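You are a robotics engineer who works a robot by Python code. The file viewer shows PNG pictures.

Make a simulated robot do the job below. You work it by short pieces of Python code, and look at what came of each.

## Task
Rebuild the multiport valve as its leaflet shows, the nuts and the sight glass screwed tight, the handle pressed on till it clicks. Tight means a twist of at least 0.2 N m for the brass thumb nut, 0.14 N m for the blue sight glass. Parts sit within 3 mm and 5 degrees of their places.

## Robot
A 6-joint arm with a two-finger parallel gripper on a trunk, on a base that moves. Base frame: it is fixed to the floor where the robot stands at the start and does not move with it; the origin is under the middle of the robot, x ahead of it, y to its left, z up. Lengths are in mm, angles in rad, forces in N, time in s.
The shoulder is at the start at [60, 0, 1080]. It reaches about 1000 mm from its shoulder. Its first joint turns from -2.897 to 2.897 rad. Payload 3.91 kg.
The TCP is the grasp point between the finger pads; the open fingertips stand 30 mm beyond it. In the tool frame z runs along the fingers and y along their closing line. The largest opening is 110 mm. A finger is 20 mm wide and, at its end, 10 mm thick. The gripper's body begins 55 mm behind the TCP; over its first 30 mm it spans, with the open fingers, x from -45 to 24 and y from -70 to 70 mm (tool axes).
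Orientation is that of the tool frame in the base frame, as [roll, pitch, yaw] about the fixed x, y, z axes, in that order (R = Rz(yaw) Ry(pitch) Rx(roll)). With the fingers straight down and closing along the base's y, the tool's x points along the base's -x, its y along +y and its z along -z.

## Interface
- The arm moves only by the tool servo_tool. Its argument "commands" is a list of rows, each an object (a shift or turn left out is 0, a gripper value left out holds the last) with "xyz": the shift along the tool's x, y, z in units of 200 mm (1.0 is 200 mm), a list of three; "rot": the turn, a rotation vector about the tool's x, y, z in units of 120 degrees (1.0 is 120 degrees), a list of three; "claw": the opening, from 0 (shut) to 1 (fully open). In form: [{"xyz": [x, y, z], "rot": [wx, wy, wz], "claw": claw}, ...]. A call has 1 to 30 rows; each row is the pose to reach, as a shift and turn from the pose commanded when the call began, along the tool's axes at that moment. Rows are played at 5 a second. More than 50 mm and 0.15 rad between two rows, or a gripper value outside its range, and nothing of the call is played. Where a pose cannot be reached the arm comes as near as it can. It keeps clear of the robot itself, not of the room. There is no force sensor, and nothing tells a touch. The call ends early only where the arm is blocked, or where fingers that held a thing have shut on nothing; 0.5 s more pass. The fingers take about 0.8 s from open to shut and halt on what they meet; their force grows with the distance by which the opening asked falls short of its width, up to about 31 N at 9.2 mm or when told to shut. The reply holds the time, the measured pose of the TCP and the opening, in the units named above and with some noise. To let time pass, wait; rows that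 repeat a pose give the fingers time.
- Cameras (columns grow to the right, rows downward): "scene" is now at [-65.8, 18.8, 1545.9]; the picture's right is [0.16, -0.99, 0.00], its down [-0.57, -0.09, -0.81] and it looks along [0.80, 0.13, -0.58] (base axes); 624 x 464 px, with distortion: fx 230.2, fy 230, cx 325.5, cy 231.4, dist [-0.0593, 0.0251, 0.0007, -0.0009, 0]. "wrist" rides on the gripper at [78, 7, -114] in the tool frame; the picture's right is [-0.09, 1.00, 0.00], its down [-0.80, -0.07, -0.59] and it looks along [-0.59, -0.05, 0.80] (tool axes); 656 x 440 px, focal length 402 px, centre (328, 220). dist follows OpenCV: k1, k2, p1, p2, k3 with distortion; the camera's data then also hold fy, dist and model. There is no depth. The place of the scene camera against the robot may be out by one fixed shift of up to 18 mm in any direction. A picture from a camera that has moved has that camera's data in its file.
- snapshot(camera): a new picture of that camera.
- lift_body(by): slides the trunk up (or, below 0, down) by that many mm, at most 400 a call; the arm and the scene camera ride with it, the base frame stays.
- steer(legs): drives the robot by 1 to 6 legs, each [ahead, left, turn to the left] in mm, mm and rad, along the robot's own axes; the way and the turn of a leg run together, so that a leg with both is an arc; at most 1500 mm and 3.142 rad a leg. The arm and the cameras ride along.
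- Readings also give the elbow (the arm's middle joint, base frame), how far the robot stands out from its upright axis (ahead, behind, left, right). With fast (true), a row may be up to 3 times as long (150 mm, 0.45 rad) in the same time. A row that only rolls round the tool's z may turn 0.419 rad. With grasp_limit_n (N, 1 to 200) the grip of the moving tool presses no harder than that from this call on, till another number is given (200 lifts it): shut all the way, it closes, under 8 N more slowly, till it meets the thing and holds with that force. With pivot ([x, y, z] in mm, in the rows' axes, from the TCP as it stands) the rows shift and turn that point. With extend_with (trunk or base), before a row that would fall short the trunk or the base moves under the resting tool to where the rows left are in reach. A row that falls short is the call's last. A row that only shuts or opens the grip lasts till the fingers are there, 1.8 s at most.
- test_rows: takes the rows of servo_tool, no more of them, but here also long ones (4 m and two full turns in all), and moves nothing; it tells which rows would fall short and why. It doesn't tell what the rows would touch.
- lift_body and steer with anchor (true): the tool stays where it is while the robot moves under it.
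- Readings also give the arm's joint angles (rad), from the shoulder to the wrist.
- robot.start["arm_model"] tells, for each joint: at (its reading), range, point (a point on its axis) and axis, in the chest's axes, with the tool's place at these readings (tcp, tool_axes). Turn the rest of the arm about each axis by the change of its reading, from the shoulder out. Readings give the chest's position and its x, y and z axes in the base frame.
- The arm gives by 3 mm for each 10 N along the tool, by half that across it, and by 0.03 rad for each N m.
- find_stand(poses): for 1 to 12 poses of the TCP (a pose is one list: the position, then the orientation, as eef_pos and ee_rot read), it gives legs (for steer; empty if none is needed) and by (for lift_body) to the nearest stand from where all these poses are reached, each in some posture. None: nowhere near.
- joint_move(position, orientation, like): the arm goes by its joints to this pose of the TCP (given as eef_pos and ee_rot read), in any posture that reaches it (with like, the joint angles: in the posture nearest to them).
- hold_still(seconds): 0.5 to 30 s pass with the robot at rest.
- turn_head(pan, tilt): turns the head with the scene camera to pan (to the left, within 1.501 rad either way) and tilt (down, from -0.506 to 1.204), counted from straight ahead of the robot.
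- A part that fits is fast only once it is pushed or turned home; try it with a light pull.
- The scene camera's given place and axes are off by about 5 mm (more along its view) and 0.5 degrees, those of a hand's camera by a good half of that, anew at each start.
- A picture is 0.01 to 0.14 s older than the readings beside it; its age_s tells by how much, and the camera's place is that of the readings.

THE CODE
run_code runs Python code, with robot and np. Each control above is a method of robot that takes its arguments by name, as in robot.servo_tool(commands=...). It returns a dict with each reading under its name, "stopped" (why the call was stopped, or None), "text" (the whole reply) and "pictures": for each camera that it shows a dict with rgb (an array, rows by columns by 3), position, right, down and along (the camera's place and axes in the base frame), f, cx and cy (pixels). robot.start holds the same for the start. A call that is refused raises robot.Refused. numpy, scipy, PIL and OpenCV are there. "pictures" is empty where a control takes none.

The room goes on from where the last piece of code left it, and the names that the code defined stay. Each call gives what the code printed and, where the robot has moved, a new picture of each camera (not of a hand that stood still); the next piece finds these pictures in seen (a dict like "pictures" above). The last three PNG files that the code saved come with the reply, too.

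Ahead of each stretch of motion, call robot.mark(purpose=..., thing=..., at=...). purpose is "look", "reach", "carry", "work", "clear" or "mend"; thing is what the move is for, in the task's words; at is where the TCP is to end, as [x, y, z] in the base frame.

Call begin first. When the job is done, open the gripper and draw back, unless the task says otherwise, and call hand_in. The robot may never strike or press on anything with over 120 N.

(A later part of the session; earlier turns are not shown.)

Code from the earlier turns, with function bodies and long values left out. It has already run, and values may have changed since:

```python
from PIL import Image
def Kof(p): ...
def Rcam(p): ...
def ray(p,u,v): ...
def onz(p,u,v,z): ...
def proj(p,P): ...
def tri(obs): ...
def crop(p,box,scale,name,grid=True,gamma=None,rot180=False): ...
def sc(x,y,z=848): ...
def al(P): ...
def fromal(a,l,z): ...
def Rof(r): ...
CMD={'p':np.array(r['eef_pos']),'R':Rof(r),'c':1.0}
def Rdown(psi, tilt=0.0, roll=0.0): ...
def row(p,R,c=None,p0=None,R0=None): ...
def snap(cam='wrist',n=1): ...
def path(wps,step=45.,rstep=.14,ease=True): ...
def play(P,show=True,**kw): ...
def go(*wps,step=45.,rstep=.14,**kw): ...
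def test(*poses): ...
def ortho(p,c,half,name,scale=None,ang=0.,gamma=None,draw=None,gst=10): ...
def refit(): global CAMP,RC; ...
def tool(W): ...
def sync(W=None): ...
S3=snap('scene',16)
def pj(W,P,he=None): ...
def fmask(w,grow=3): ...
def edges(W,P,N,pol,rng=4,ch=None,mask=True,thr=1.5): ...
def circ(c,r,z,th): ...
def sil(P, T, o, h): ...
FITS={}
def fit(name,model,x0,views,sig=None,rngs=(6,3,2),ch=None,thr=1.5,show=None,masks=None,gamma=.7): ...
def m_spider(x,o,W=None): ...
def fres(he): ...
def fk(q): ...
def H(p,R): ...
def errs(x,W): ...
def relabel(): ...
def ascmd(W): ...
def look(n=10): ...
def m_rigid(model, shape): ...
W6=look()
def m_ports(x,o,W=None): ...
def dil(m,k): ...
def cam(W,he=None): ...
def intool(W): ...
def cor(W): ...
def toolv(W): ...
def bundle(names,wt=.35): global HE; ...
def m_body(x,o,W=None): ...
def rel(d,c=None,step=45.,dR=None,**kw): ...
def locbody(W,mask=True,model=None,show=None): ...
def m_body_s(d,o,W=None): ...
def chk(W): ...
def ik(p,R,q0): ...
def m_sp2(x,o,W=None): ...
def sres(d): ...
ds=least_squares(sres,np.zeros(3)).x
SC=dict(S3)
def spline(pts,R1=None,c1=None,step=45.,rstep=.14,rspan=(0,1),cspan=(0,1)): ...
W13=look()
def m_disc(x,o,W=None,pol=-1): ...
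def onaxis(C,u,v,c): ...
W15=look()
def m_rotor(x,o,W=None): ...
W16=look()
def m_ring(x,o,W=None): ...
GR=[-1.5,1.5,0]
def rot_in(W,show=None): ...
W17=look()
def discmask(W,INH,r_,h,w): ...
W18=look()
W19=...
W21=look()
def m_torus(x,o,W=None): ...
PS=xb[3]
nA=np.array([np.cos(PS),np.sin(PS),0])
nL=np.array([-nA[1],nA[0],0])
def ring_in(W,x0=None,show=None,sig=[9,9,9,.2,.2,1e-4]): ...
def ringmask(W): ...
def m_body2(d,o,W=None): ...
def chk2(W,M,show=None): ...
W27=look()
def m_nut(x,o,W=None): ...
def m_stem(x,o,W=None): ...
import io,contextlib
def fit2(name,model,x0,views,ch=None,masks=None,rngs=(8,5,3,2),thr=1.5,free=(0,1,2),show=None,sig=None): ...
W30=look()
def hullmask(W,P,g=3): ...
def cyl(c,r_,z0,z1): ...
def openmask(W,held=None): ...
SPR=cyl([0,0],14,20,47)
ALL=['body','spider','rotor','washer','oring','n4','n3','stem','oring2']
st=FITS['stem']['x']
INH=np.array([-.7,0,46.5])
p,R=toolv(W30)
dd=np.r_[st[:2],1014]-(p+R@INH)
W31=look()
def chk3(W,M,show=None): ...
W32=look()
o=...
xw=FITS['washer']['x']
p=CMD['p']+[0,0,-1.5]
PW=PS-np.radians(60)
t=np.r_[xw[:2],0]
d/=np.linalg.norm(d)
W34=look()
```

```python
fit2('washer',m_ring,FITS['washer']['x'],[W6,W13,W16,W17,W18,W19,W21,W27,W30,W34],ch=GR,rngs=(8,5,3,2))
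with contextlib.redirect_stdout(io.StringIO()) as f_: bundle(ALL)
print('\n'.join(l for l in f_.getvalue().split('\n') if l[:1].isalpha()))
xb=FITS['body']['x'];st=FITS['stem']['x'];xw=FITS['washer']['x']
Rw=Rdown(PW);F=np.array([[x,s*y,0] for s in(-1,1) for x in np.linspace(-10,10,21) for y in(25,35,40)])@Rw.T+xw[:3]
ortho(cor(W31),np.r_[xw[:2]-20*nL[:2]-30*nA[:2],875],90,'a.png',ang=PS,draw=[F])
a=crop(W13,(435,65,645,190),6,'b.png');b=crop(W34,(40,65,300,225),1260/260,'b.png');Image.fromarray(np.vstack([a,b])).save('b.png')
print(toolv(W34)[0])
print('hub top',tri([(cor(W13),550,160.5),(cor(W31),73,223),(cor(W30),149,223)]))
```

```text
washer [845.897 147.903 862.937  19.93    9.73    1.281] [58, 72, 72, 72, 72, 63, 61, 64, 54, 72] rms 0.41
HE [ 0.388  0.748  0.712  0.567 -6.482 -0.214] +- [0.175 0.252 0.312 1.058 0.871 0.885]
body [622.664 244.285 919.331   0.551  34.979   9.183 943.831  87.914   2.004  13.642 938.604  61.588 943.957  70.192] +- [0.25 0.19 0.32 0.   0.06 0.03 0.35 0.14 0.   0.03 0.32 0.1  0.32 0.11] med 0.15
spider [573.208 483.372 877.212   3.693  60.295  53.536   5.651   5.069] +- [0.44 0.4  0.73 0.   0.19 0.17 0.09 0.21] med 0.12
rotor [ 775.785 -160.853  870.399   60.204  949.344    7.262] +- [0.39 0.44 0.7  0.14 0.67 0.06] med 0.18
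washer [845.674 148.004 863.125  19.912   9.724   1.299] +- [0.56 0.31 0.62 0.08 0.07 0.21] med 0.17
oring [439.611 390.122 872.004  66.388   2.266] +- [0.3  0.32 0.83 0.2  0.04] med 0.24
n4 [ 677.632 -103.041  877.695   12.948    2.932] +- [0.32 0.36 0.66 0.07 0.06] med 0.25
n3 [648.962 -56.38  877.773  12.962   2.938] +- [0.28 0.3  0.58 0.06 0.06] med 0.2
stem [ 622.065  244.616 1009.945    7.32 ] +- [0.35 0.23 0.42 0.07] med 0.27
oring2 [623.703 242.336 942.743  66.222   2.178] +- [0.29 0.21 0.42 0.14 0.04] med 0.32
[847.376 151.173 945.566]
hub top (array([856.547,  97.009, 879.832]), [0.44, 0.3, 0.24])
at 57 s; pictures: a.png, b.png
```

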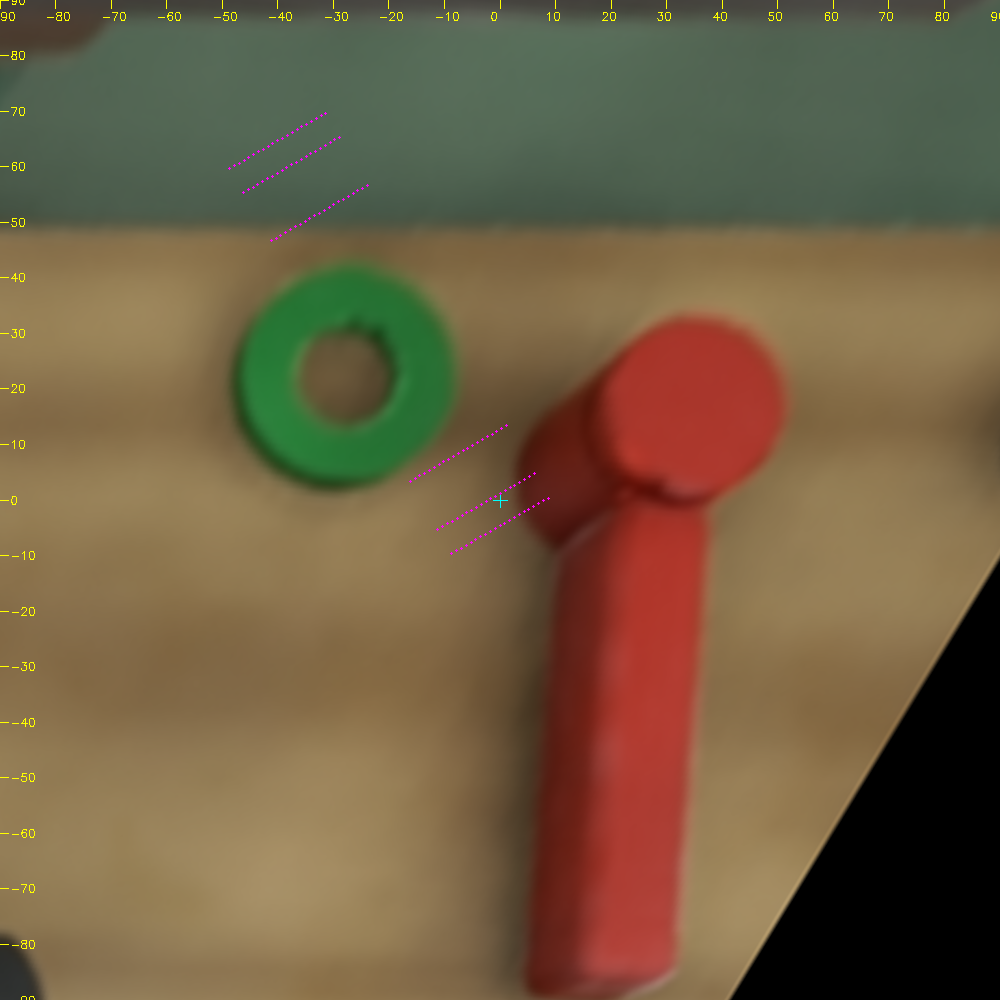

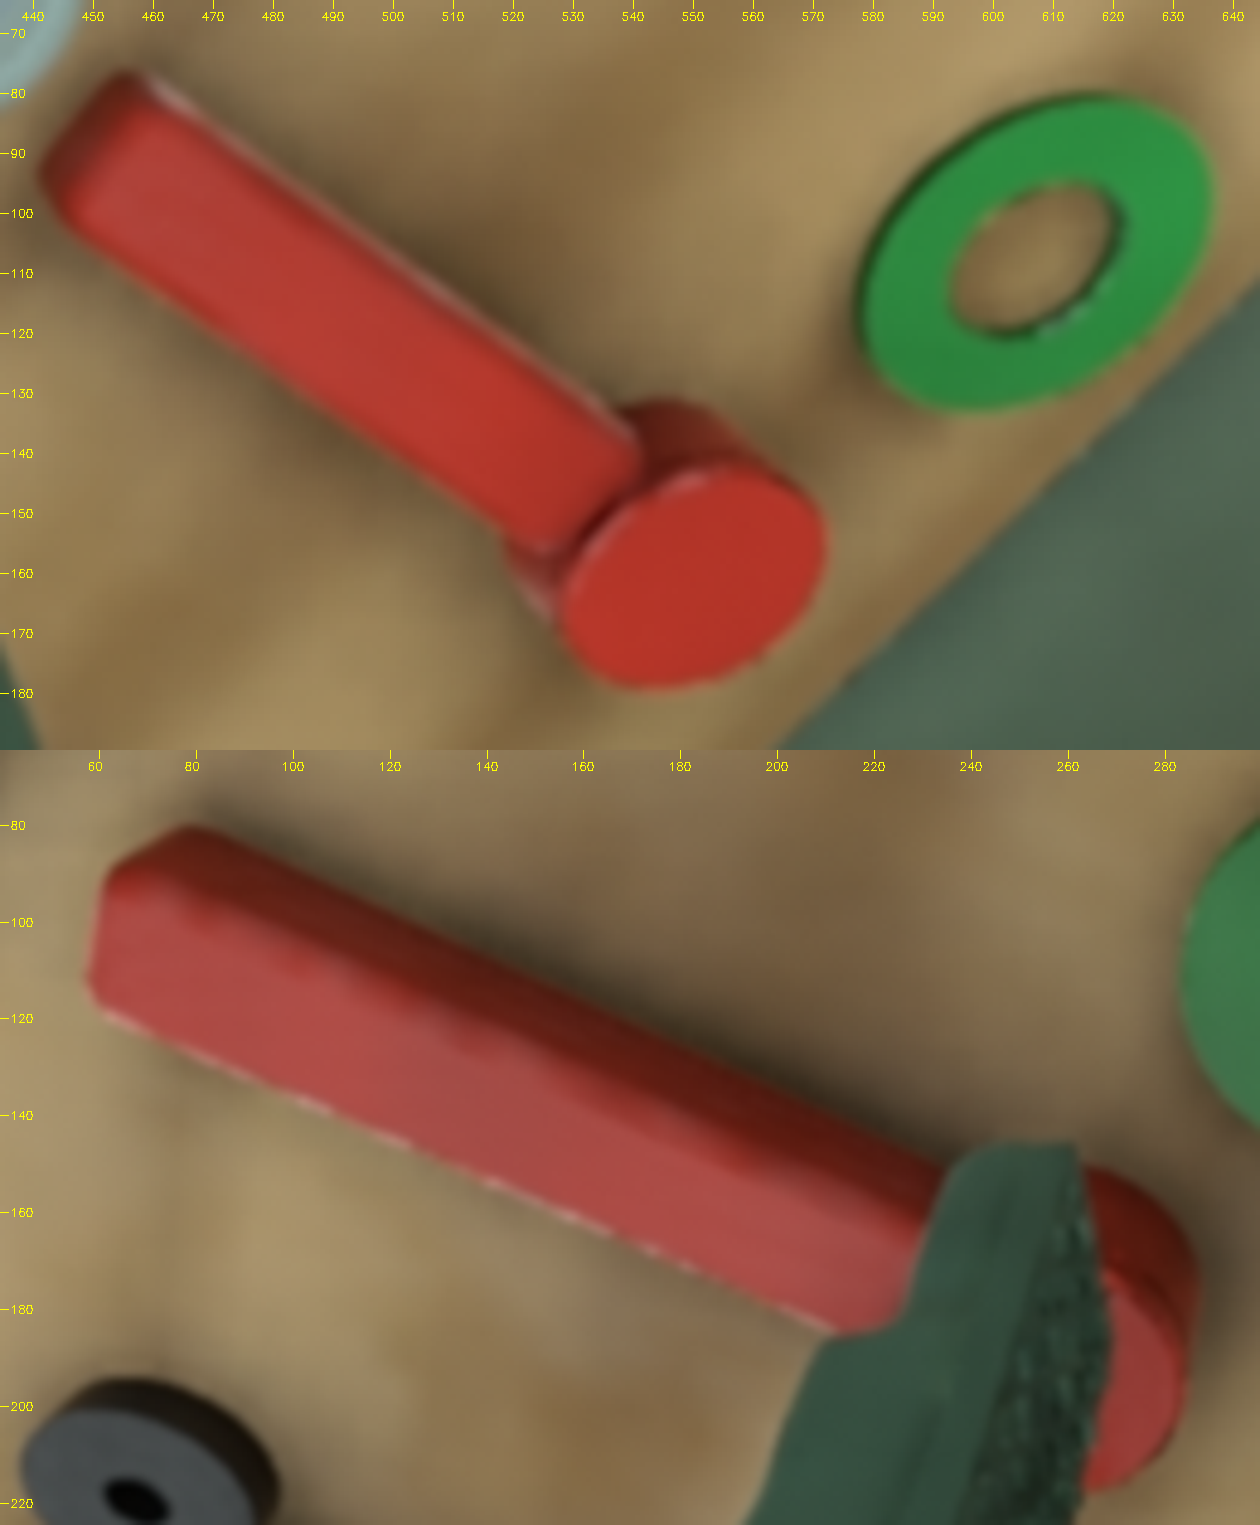

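```python
p=CMD['p']+[-1.5,-2.7,0]
go((p+[0,0,-28],None,48/110),(p+[0,0,-48],None,None),(p+[0,0,-53.5],None,None))
W35=look()
def wash_in(W,x0=None,show=None,tilt=1e-4):
    p,R=toolv(W);sh=np.r_[0,0,0,xw[3:]]
    x=fit('tmp',m_rigid(m_ring,sh),np.r_[xw[:3] if x0 is None else p+R@x0,0,0,0],[W],sig=[9,9,9,tilt,tilt,1e-4],ch=GR,rngs=(8,5,3,2),show=show);print('washer in tool',R.T@(x[:3]-p));return R.T@(x[:3]-p)
INH=wash_in(W35);crop(W35,(230,100,430,230),6,'a.png');
```

```text
t 57.6 pos [846.0, 147.3, 892.0] cmd [844.568 145.373 891.5  ] drot [-0.002 -0.    -0.002] w 48.0 q [-0.499, 1.107, 0.0, 0.974, -0.002, 1.059, 0.995]
tool [845.814 146.847 891.22 ] -cmd [ 1.247  1.475 -0.28 ] drot [-0.002 -0.    -0.004]
tmp [844.44  147.884 864.436  -0.     -0.      0.   ] n [72] med 0.46 rms 0.47
washer in tool [ 1.738  0.29  26.782]
at 58 s; pictures: scene, wrist, a.png
```

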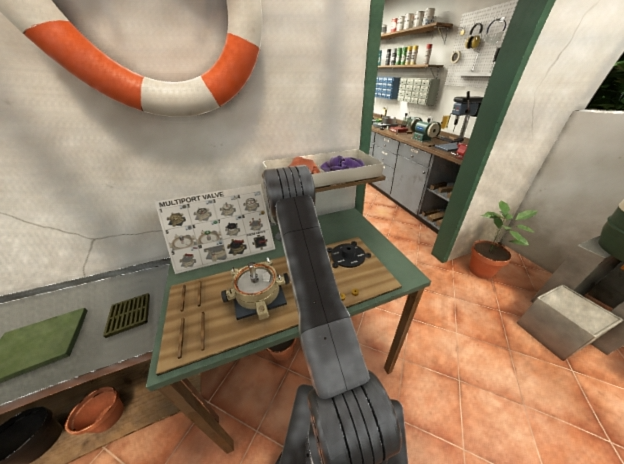

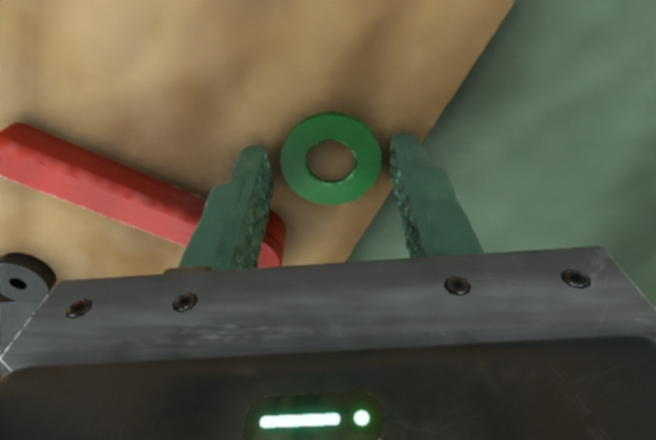

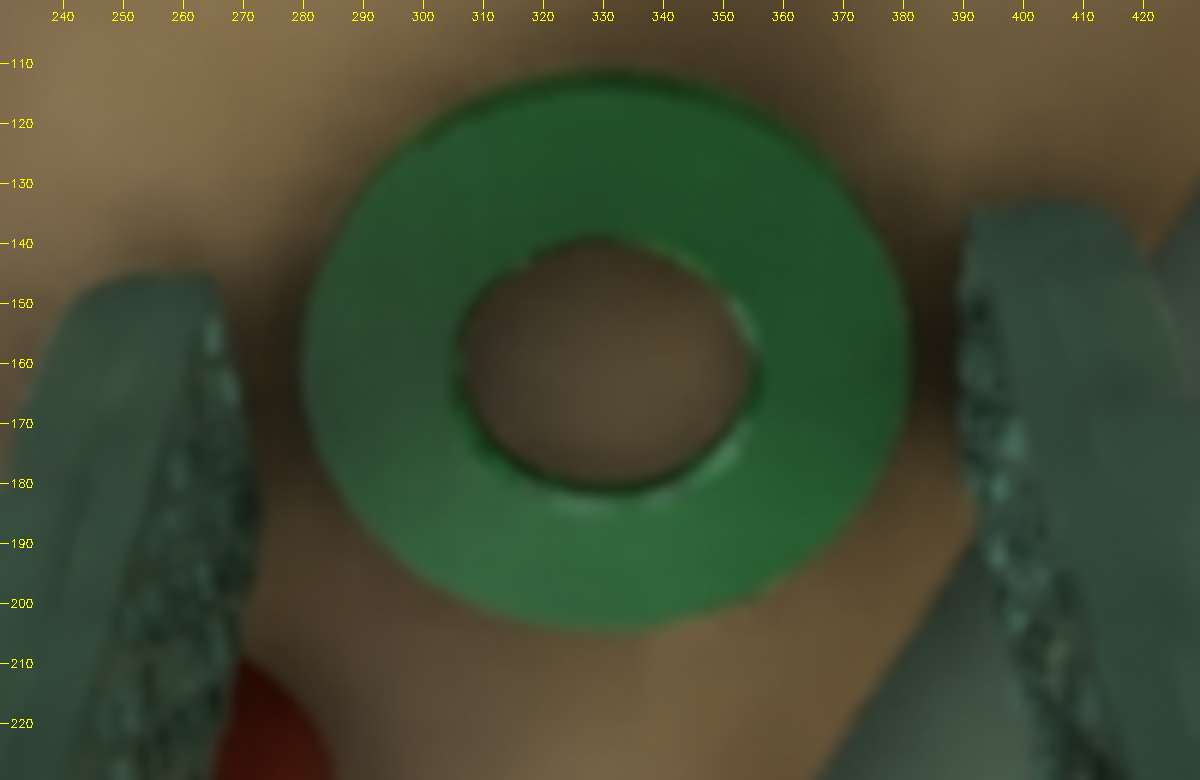

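```python
p=CMD['p']+[0,0,-1.0]
r=go((p,None,None),(None,None,0.))
if r['gripper_width']>36:
    robot.mark(purpose="carry",thing="green washer",at=[st[0],st[1],988])
    t=np.r_[st[:2]-[1,1.5],0]-CMD['R']@[1.4,0,0];t[2]=0;d=t-p;d[2]=0;d/=np.linalg.norm(d)
    play(spline([p+[0,0,55],t-d*110+[0,0,1050],t-d*40+[0,0,1058],t+[0,0,1048]],step=38))
W36=look();INH=wash_in(W36,INH,'a.png',tilt=.05)
```

```text
t 58.8 pos [846.4, 147.5, 892.0] cmd [844.568 145.373 890.5  ] drot [-0.001  0.001 -0.002] w 38.6 q [-0.497, 1.11, 0.0, 0.969, 0.0, 1.063, 0.993]
t 61.1 pos [626.7, 242.3, 1051.3] cmd [ 622.297  242.45  1048.   ] drot [-0.003  0.    -0.002] w 38.8 q [-0.862, 0.627, 0.0, 1.391, -0.002, 1.124, 1.356]
tool [ 626.44   241.235 1052.181] -cmd [ 4.143 -1.214  4.181] drot [-0.002 -0.002 -0.005]
tmp [ 625.232  241.665 1024.487   -0.017   -0.023   -0.   ] n [61] med 0.32 rms 0.65
washer in tool [ 1.331 -0.176 27.691]
at 61 s; pictures: scene, wrist, a.png
```

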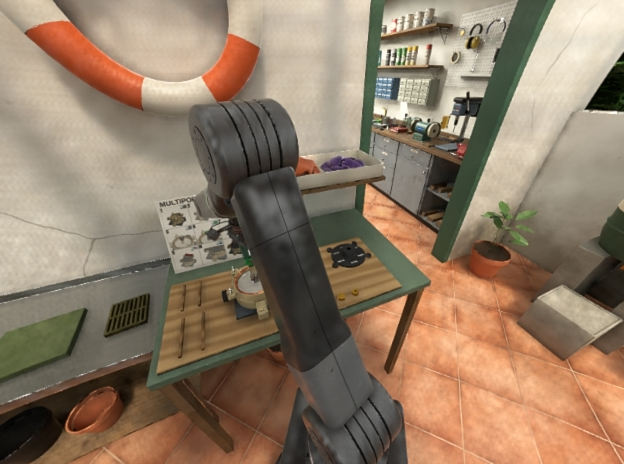

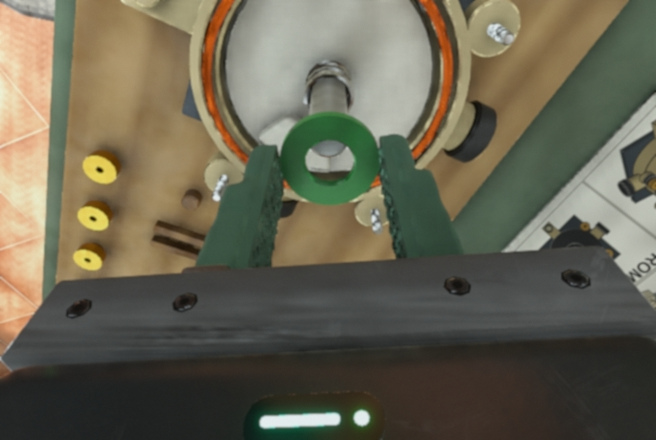

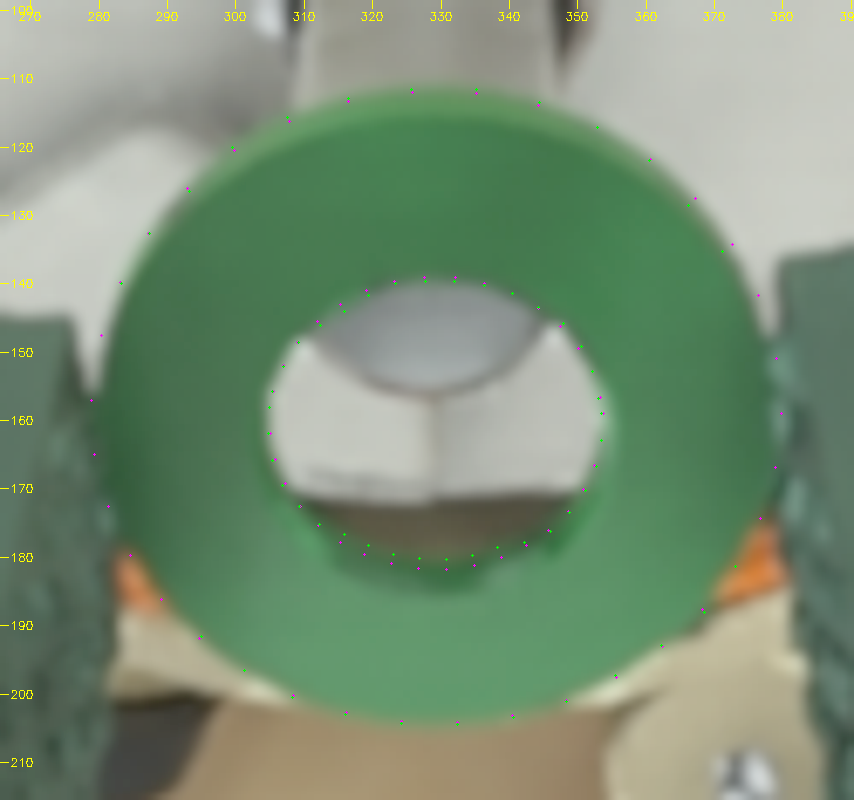

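```python
WSH=cyl([1.3,0],20.5,26.5,30.5);INH=np.array([1.3,-.1,30.])
o=chk3(W36,openmask(W36,WSH),'a.png')
p=CMD['p'];dd=np.array([-o[0],-o[1],3-o[2]])
go((p+dd*[1,1,.55],None,None),(p+dd,None,None))
W37=look();o=chk3(W37,openmask(W37,WSH));crop(W37,(270,90,390,210),8,'b.png');
```

```text
tmpb [ 0.813 -1.683  0.055  0.007] n [57] med 0.17 rms 0.42
offset by pose [ 3.235 -2.903 12.233] by picture [ 2.422 -1.22  12.178]
t 61.7 pos [622.4, 244.2, 1041.7] cmd [ 619.875  243.67  1038.822] drot [-0.002  0.001 -0.002] w 38.8 q [-0.871, 0.637, 0.0, 1.407, 0.0, 1.098, 1.365]
tool [ 621.645  244.564 1041.885] -cmd [1.77  0.894 3.063] drot [-0.001  0.002 -0.003]
tmpb [-0.539 -0.398  0.555  0.005] n [60] med 0.13 rms 0.39
offset by pose [-1.681  0.441  1.943] by picture [-1.142  0.839  1.388]
at 62 s; pictures: scene, wrist, a.png, b.png
```

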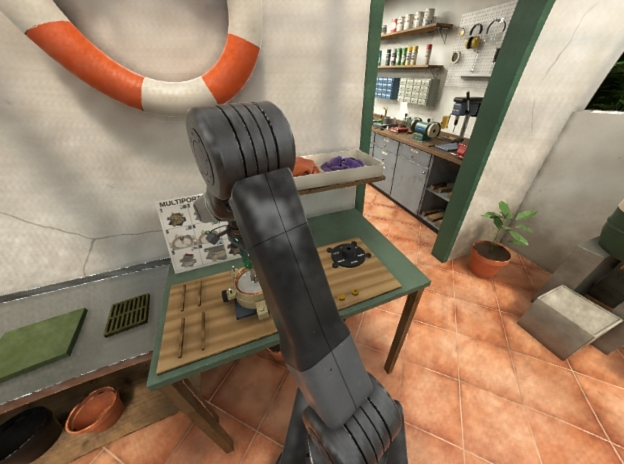

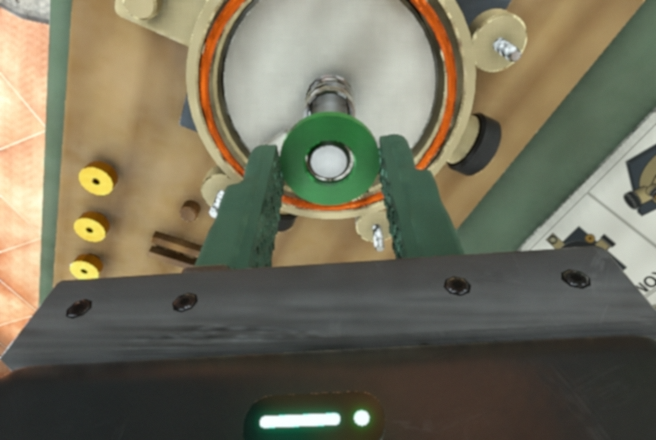

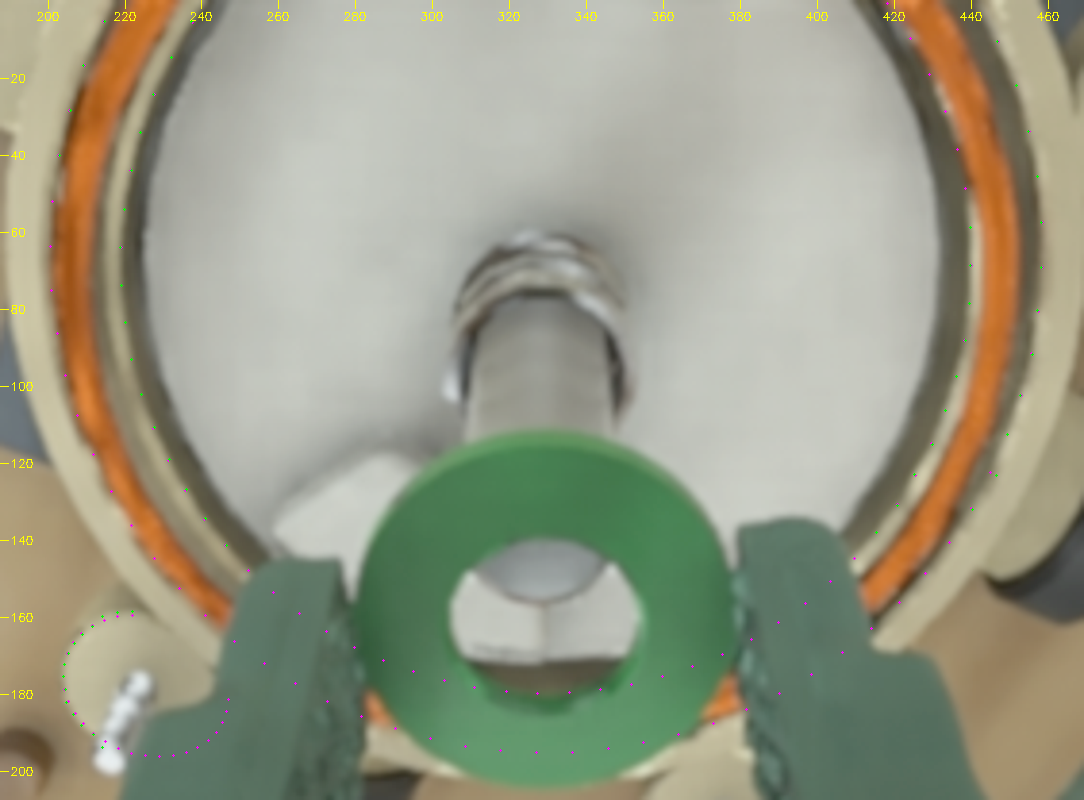

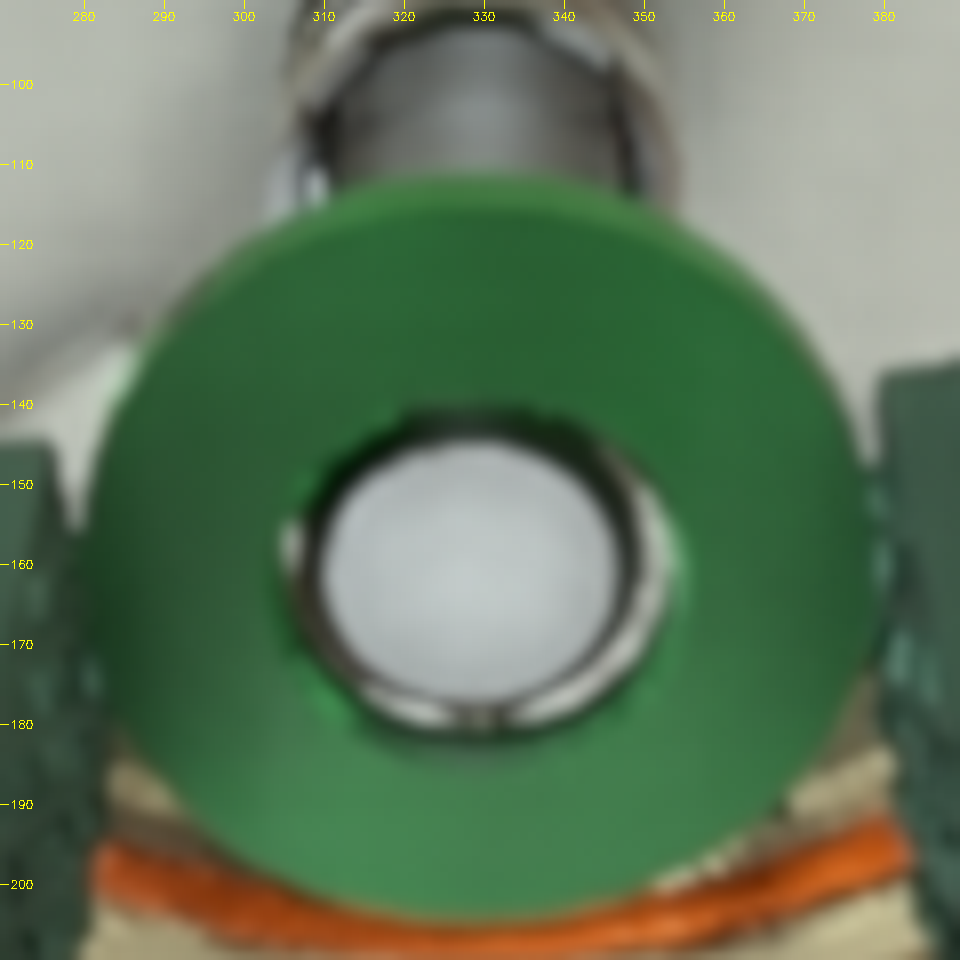

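```python
p=CMD['p']+[.8,-.65,0]
go((p+[0,0,-1],None,None),(p+[0,0,-8],None,None,4))
W38=look();o=chk3(W38,openmask(W38,WSH));crop(W38,(270,90,390,210),8,'b.png');
```

```text
t 62.6 pos [621.4, 244.3, 1032.6] cmd [ 620.675  243.02  1030.822] drot [-0.003  0.    -0.002] w 38.8 q [-0.873, 0.648, 0.0, 1.417, -0.002, 1.075, 1.368]
tool [ 621.324  244.197 1032.549] -cmd [0.649 1.177 1.728] drot [-0.001 -0.002 -0.003]
tmpb [ 0.162 -0.899 -0.043 -0.002] n [60] med 0.11 rms 0.18
offset by pose [-1.88   0.079 -7.398] by picture [-2.041  0.978 -7.355]
at 63 s; pictures: scene, wrist, b.png
```

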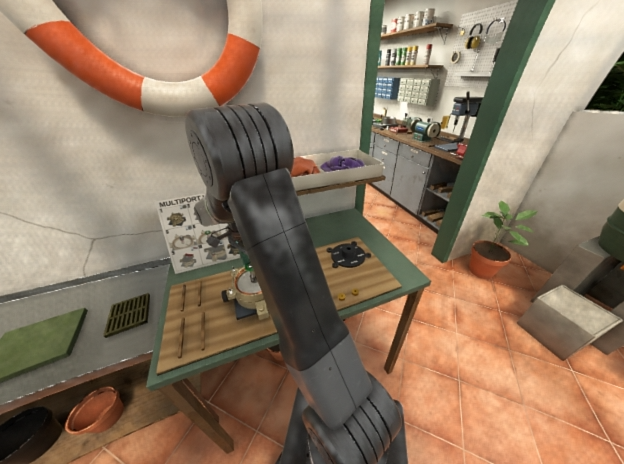

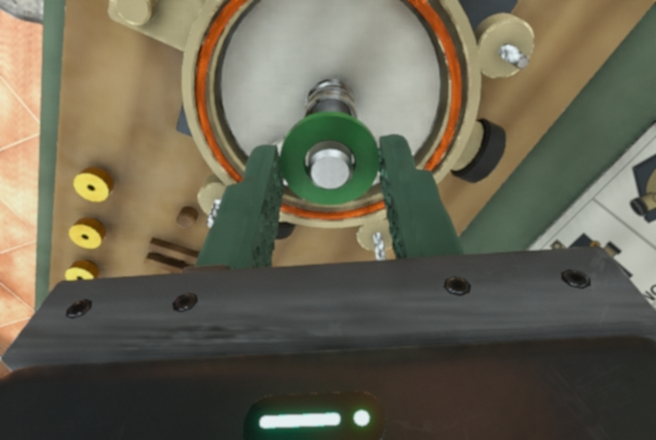

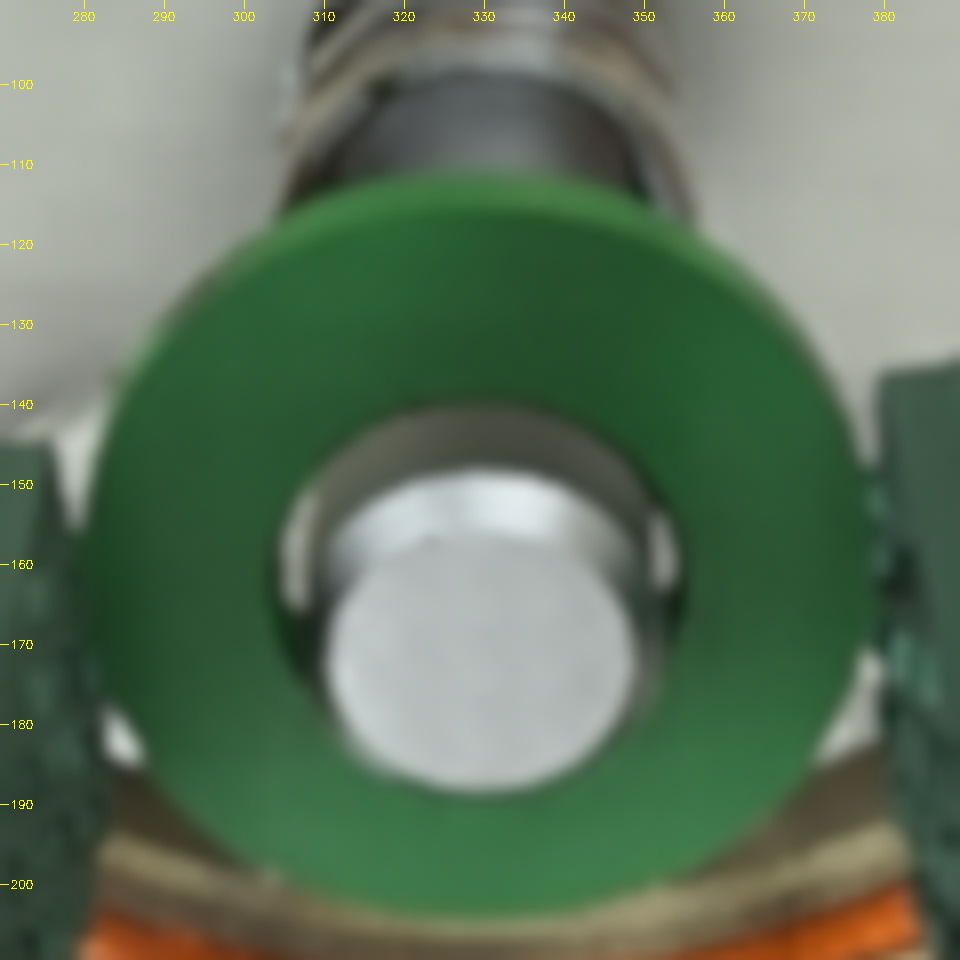

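```python
p=CMD['p']+[1.4,-.7,0]
go((p+[0,0,-4],None,None),(p+[0,0,-43.5],None,None,14))
W39=look();o=chk3(W39,openmask(W39,WSH));crop(W39,(250,80,410,280),5,'b.png');wash_in(W39,np.array([1.3,0,27.5]))
SC['position']=S3['position']+ds
ortho(cor(W15),fromal(715,-512,868),130,'a.png',ang=PS,gamma=.6);
```

```text
t 63.7 pos [623.1, 243.9, 992.7] cmd [622.075 242.32  987.322] drot [-0.002  0.001 -0.002] w 39.0 q [-0.867, 0.71, 0.0, 1.445, 0.0, 0.984, 1.361]
tool [623.532 243.718 993.477] -cmd [1.457 1.398 6.155] drot [-0.002 -0.001 -0.003]
tmpb [ 0.185 -1.098  0.97  -0.001] n [70] med 0.14 rms 0.21
offset by pose [  0.297  -0.409 -46.469] by picture [  0.113   0.689 -47.44 ]
tmp [621.366 244.562 967.646   0.     -0.     -0.   ] n [40] med 0.5 rms 0.8
washer in tool [ 2.34  -0.268 25.828]
at 64 s; pictures: scene, wrist, b.png, a.png
```

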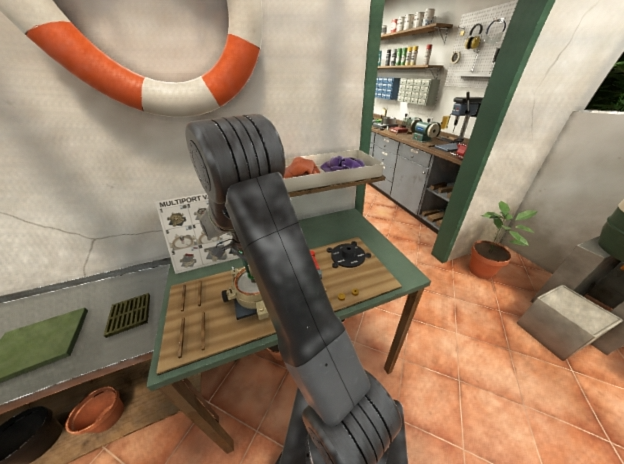

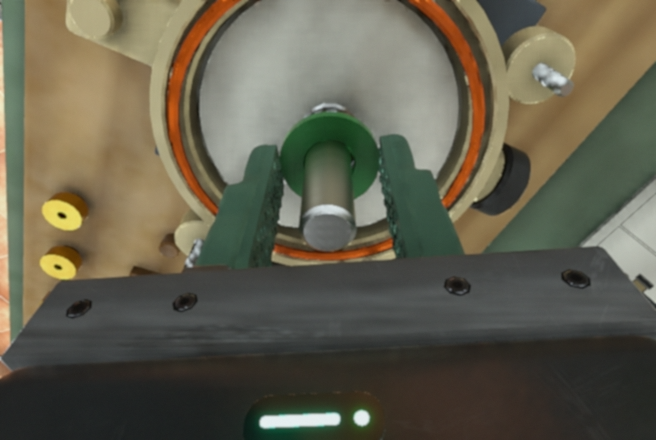

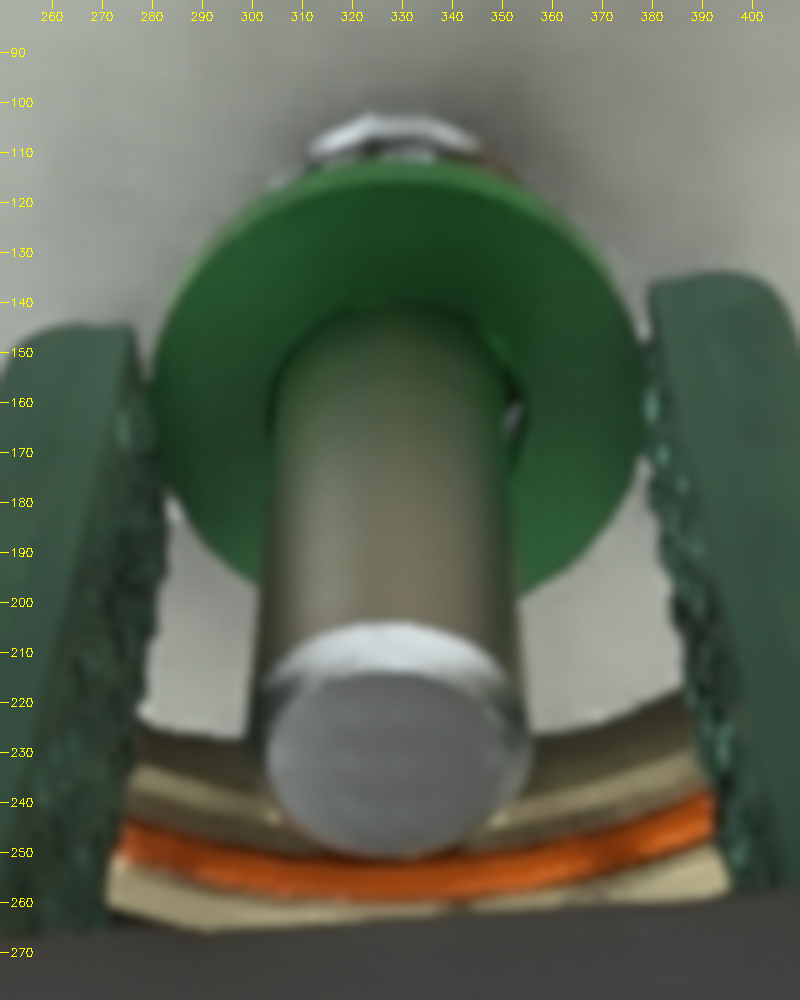

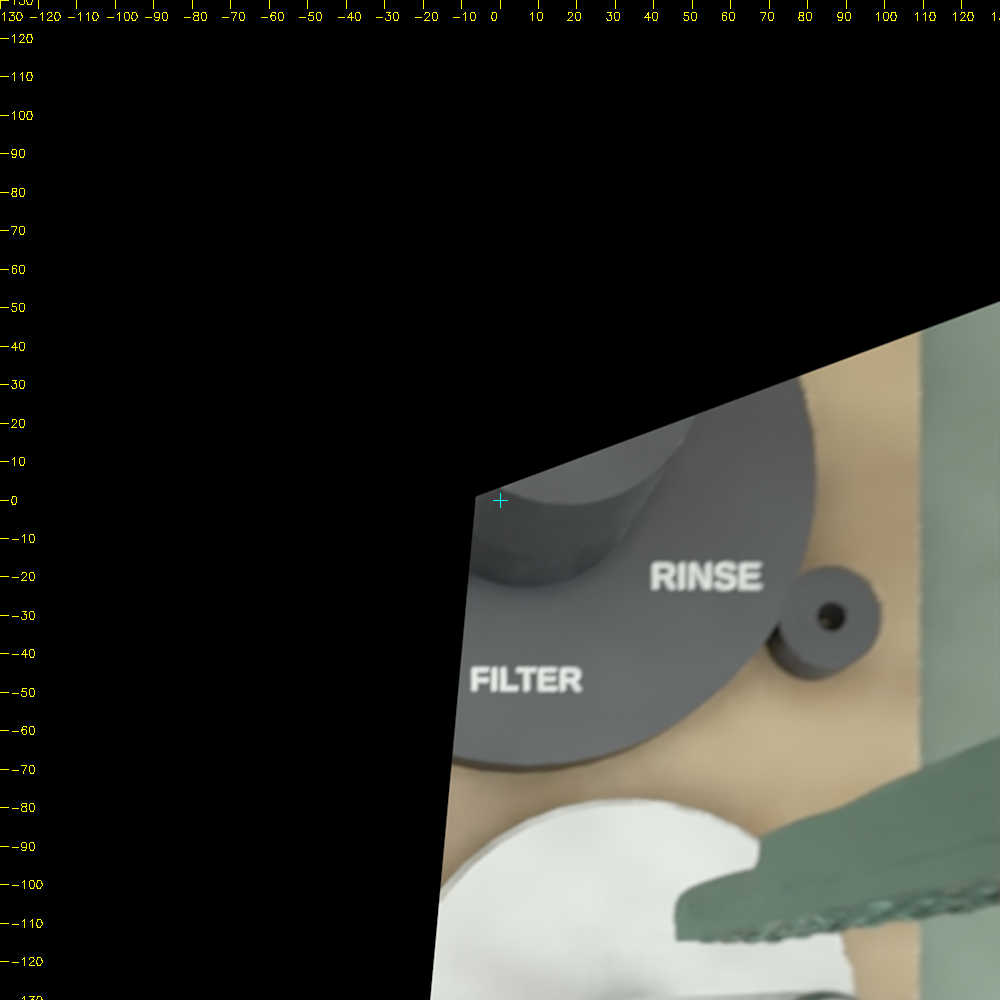

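```python
p=CMD['p']+[0,-.4,3.2]
robot.mark(purpose="clear",thing="green washer",at=(p+[0,0,60]).tolist())
go((p,None,None),(None,None,52/110),(p+[0,0,22],None,60/110),(p+[0,0,60],None,72/110))
W40=look();crop(W40,(250,50,410,200),6,'b.png')
d=fit('tmpb',m_body2,np.zeros(4),[W40],masks=[openmask(W40)],rngs=(5,3,2,2),sig=[9,9,1,.003])
x=fit('tmp',m_ring,np.r_[st[:2],962,xw[3:]],[W40],sig=[9,9,9,.01,.01,.01],ch=GR,masks=[hullmask(W40,cyl(st,10,960,1010))|fmask(72)],show='a.png');print('washer-body',x[:3]-d[:3]-np.r_[xb[:2],0])
x=fit('tmp',m_stem,st+np.r_[d[:3],0],[W40],sig=[9,9,.01,.01],rngs=(3,2,2),thr=.7);print('stem-body',x[:3]-d[:3]-np.r_[xb[:2],0])
```

```text
t 66.0 pos [624.3, 243.7, 1049.7] cmd [ 622.075  241.92  1050.522] drot [ 0.     0.003 -0.005] w 71.8 q [-0.867, 0.63, 0.0, 1.389, 0.003, 1.124, 1.36]
tool [ 624.48   245.336 1050.485] -cmd [ 2.406  3.416 -0.037] drot [ 0.     0.004 -0.003]
tmpb [ 0.194 -0.339 -0.419  0.   ] n [64] med 0.09 rms 0.21
tmp [623.098 244.412 963.062  19.912   9.724   1.3  ] n [27] med 0.27 rms 0.42
washer-body [  0.24    0.466 963.481]
tmp [ 622.16   244.54  1009.525    7.3  ] n [45] med 0.14 rms 0.33
stem-body [  -0.699    0.594 1009.944]
at 66 s; pictures: scene, wrist, b.png, a.png
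```

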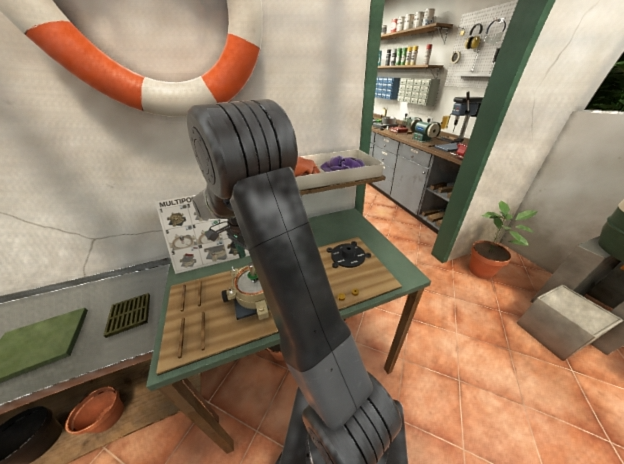

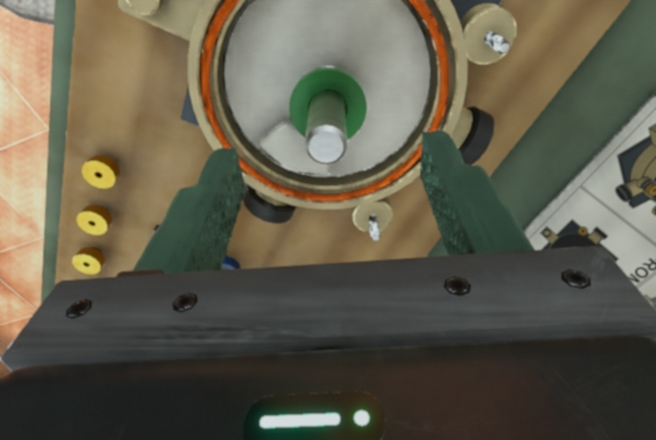

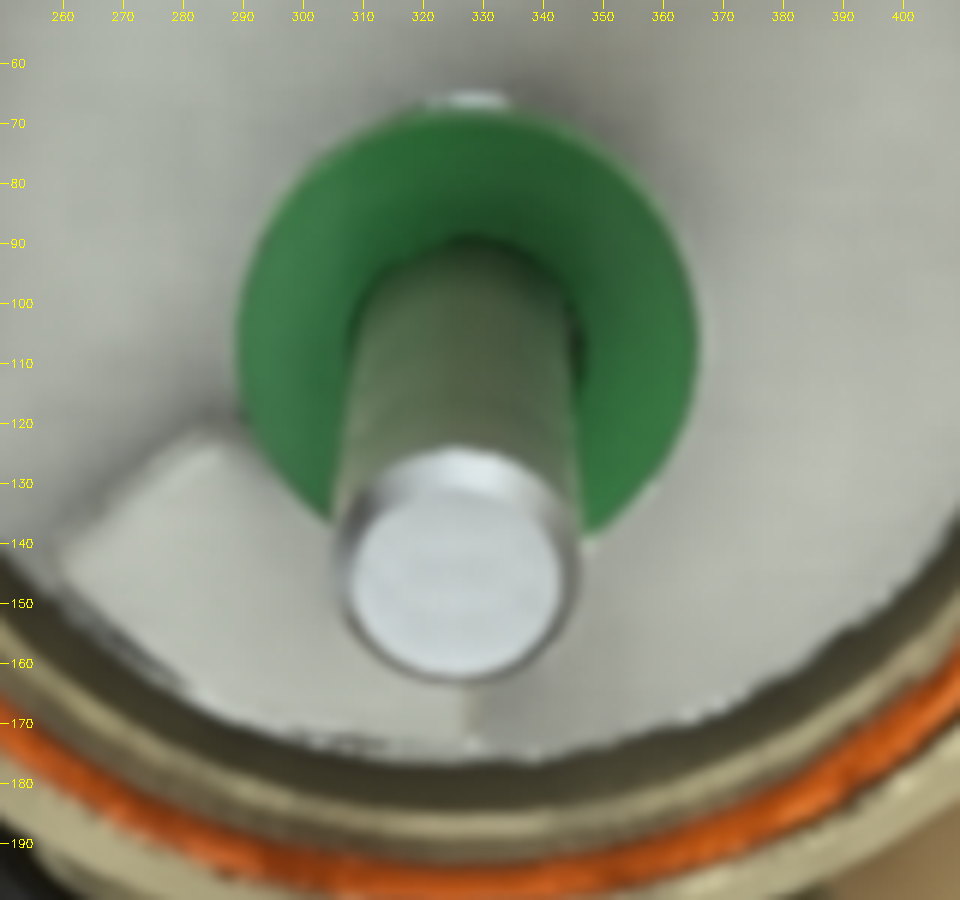

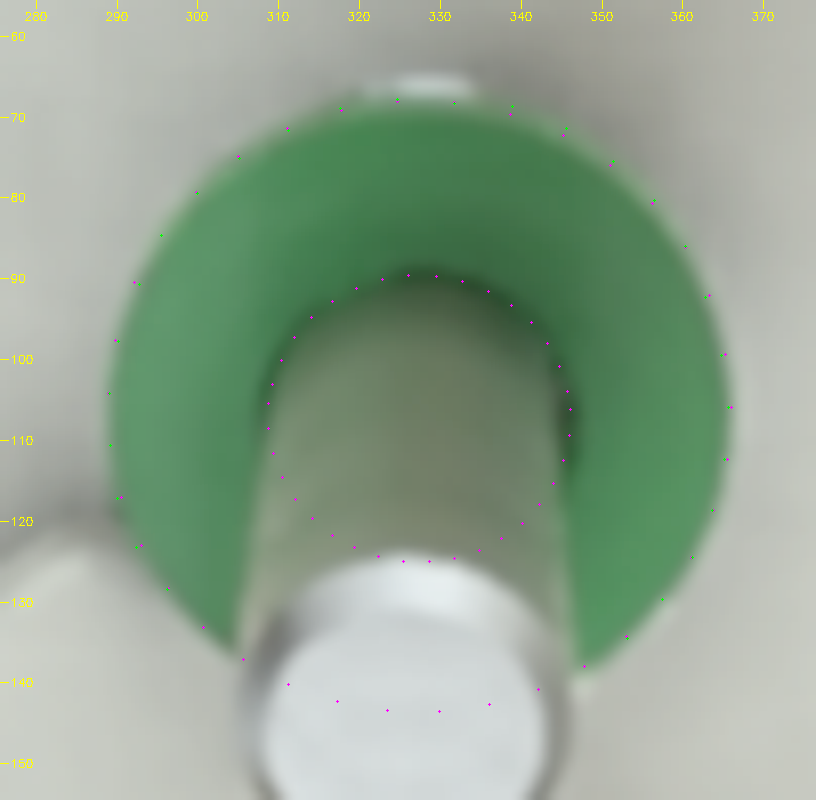

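```python
cv_=fromal(722,-518,0)
robot.mark(purpose="reach",thing="cover",at=[cv_[0],cv_[1],912])
p=CMD['p'];d=cv_-p;d[2]=0;d/=np.linalg.norm(d)
play(spline([p+d*90+[0,0,6],cv_+[0,0,965]],Rdown(PS),74/110))
W41=look();crop(W41,(110,0,550,280),3,'a.png',gamma=.55);
```

```text
t 69.3 pos [886.4, -59.3, 963.9] cmd [886.365 -62.966 965.   ] drot [ 0.001 -0.001 -0.001] w 74.6 q [-0.176, 0.991, 0.0, 0.983, 0.0, 1.168, -0.38]
tool [886.107 -59.674 963.41 ] -cmd [-0.259  3.292 -1.59 ] drot [-0.001  0.    -0.003]
at 69 s; pictures: scene, wrist, a.png
```

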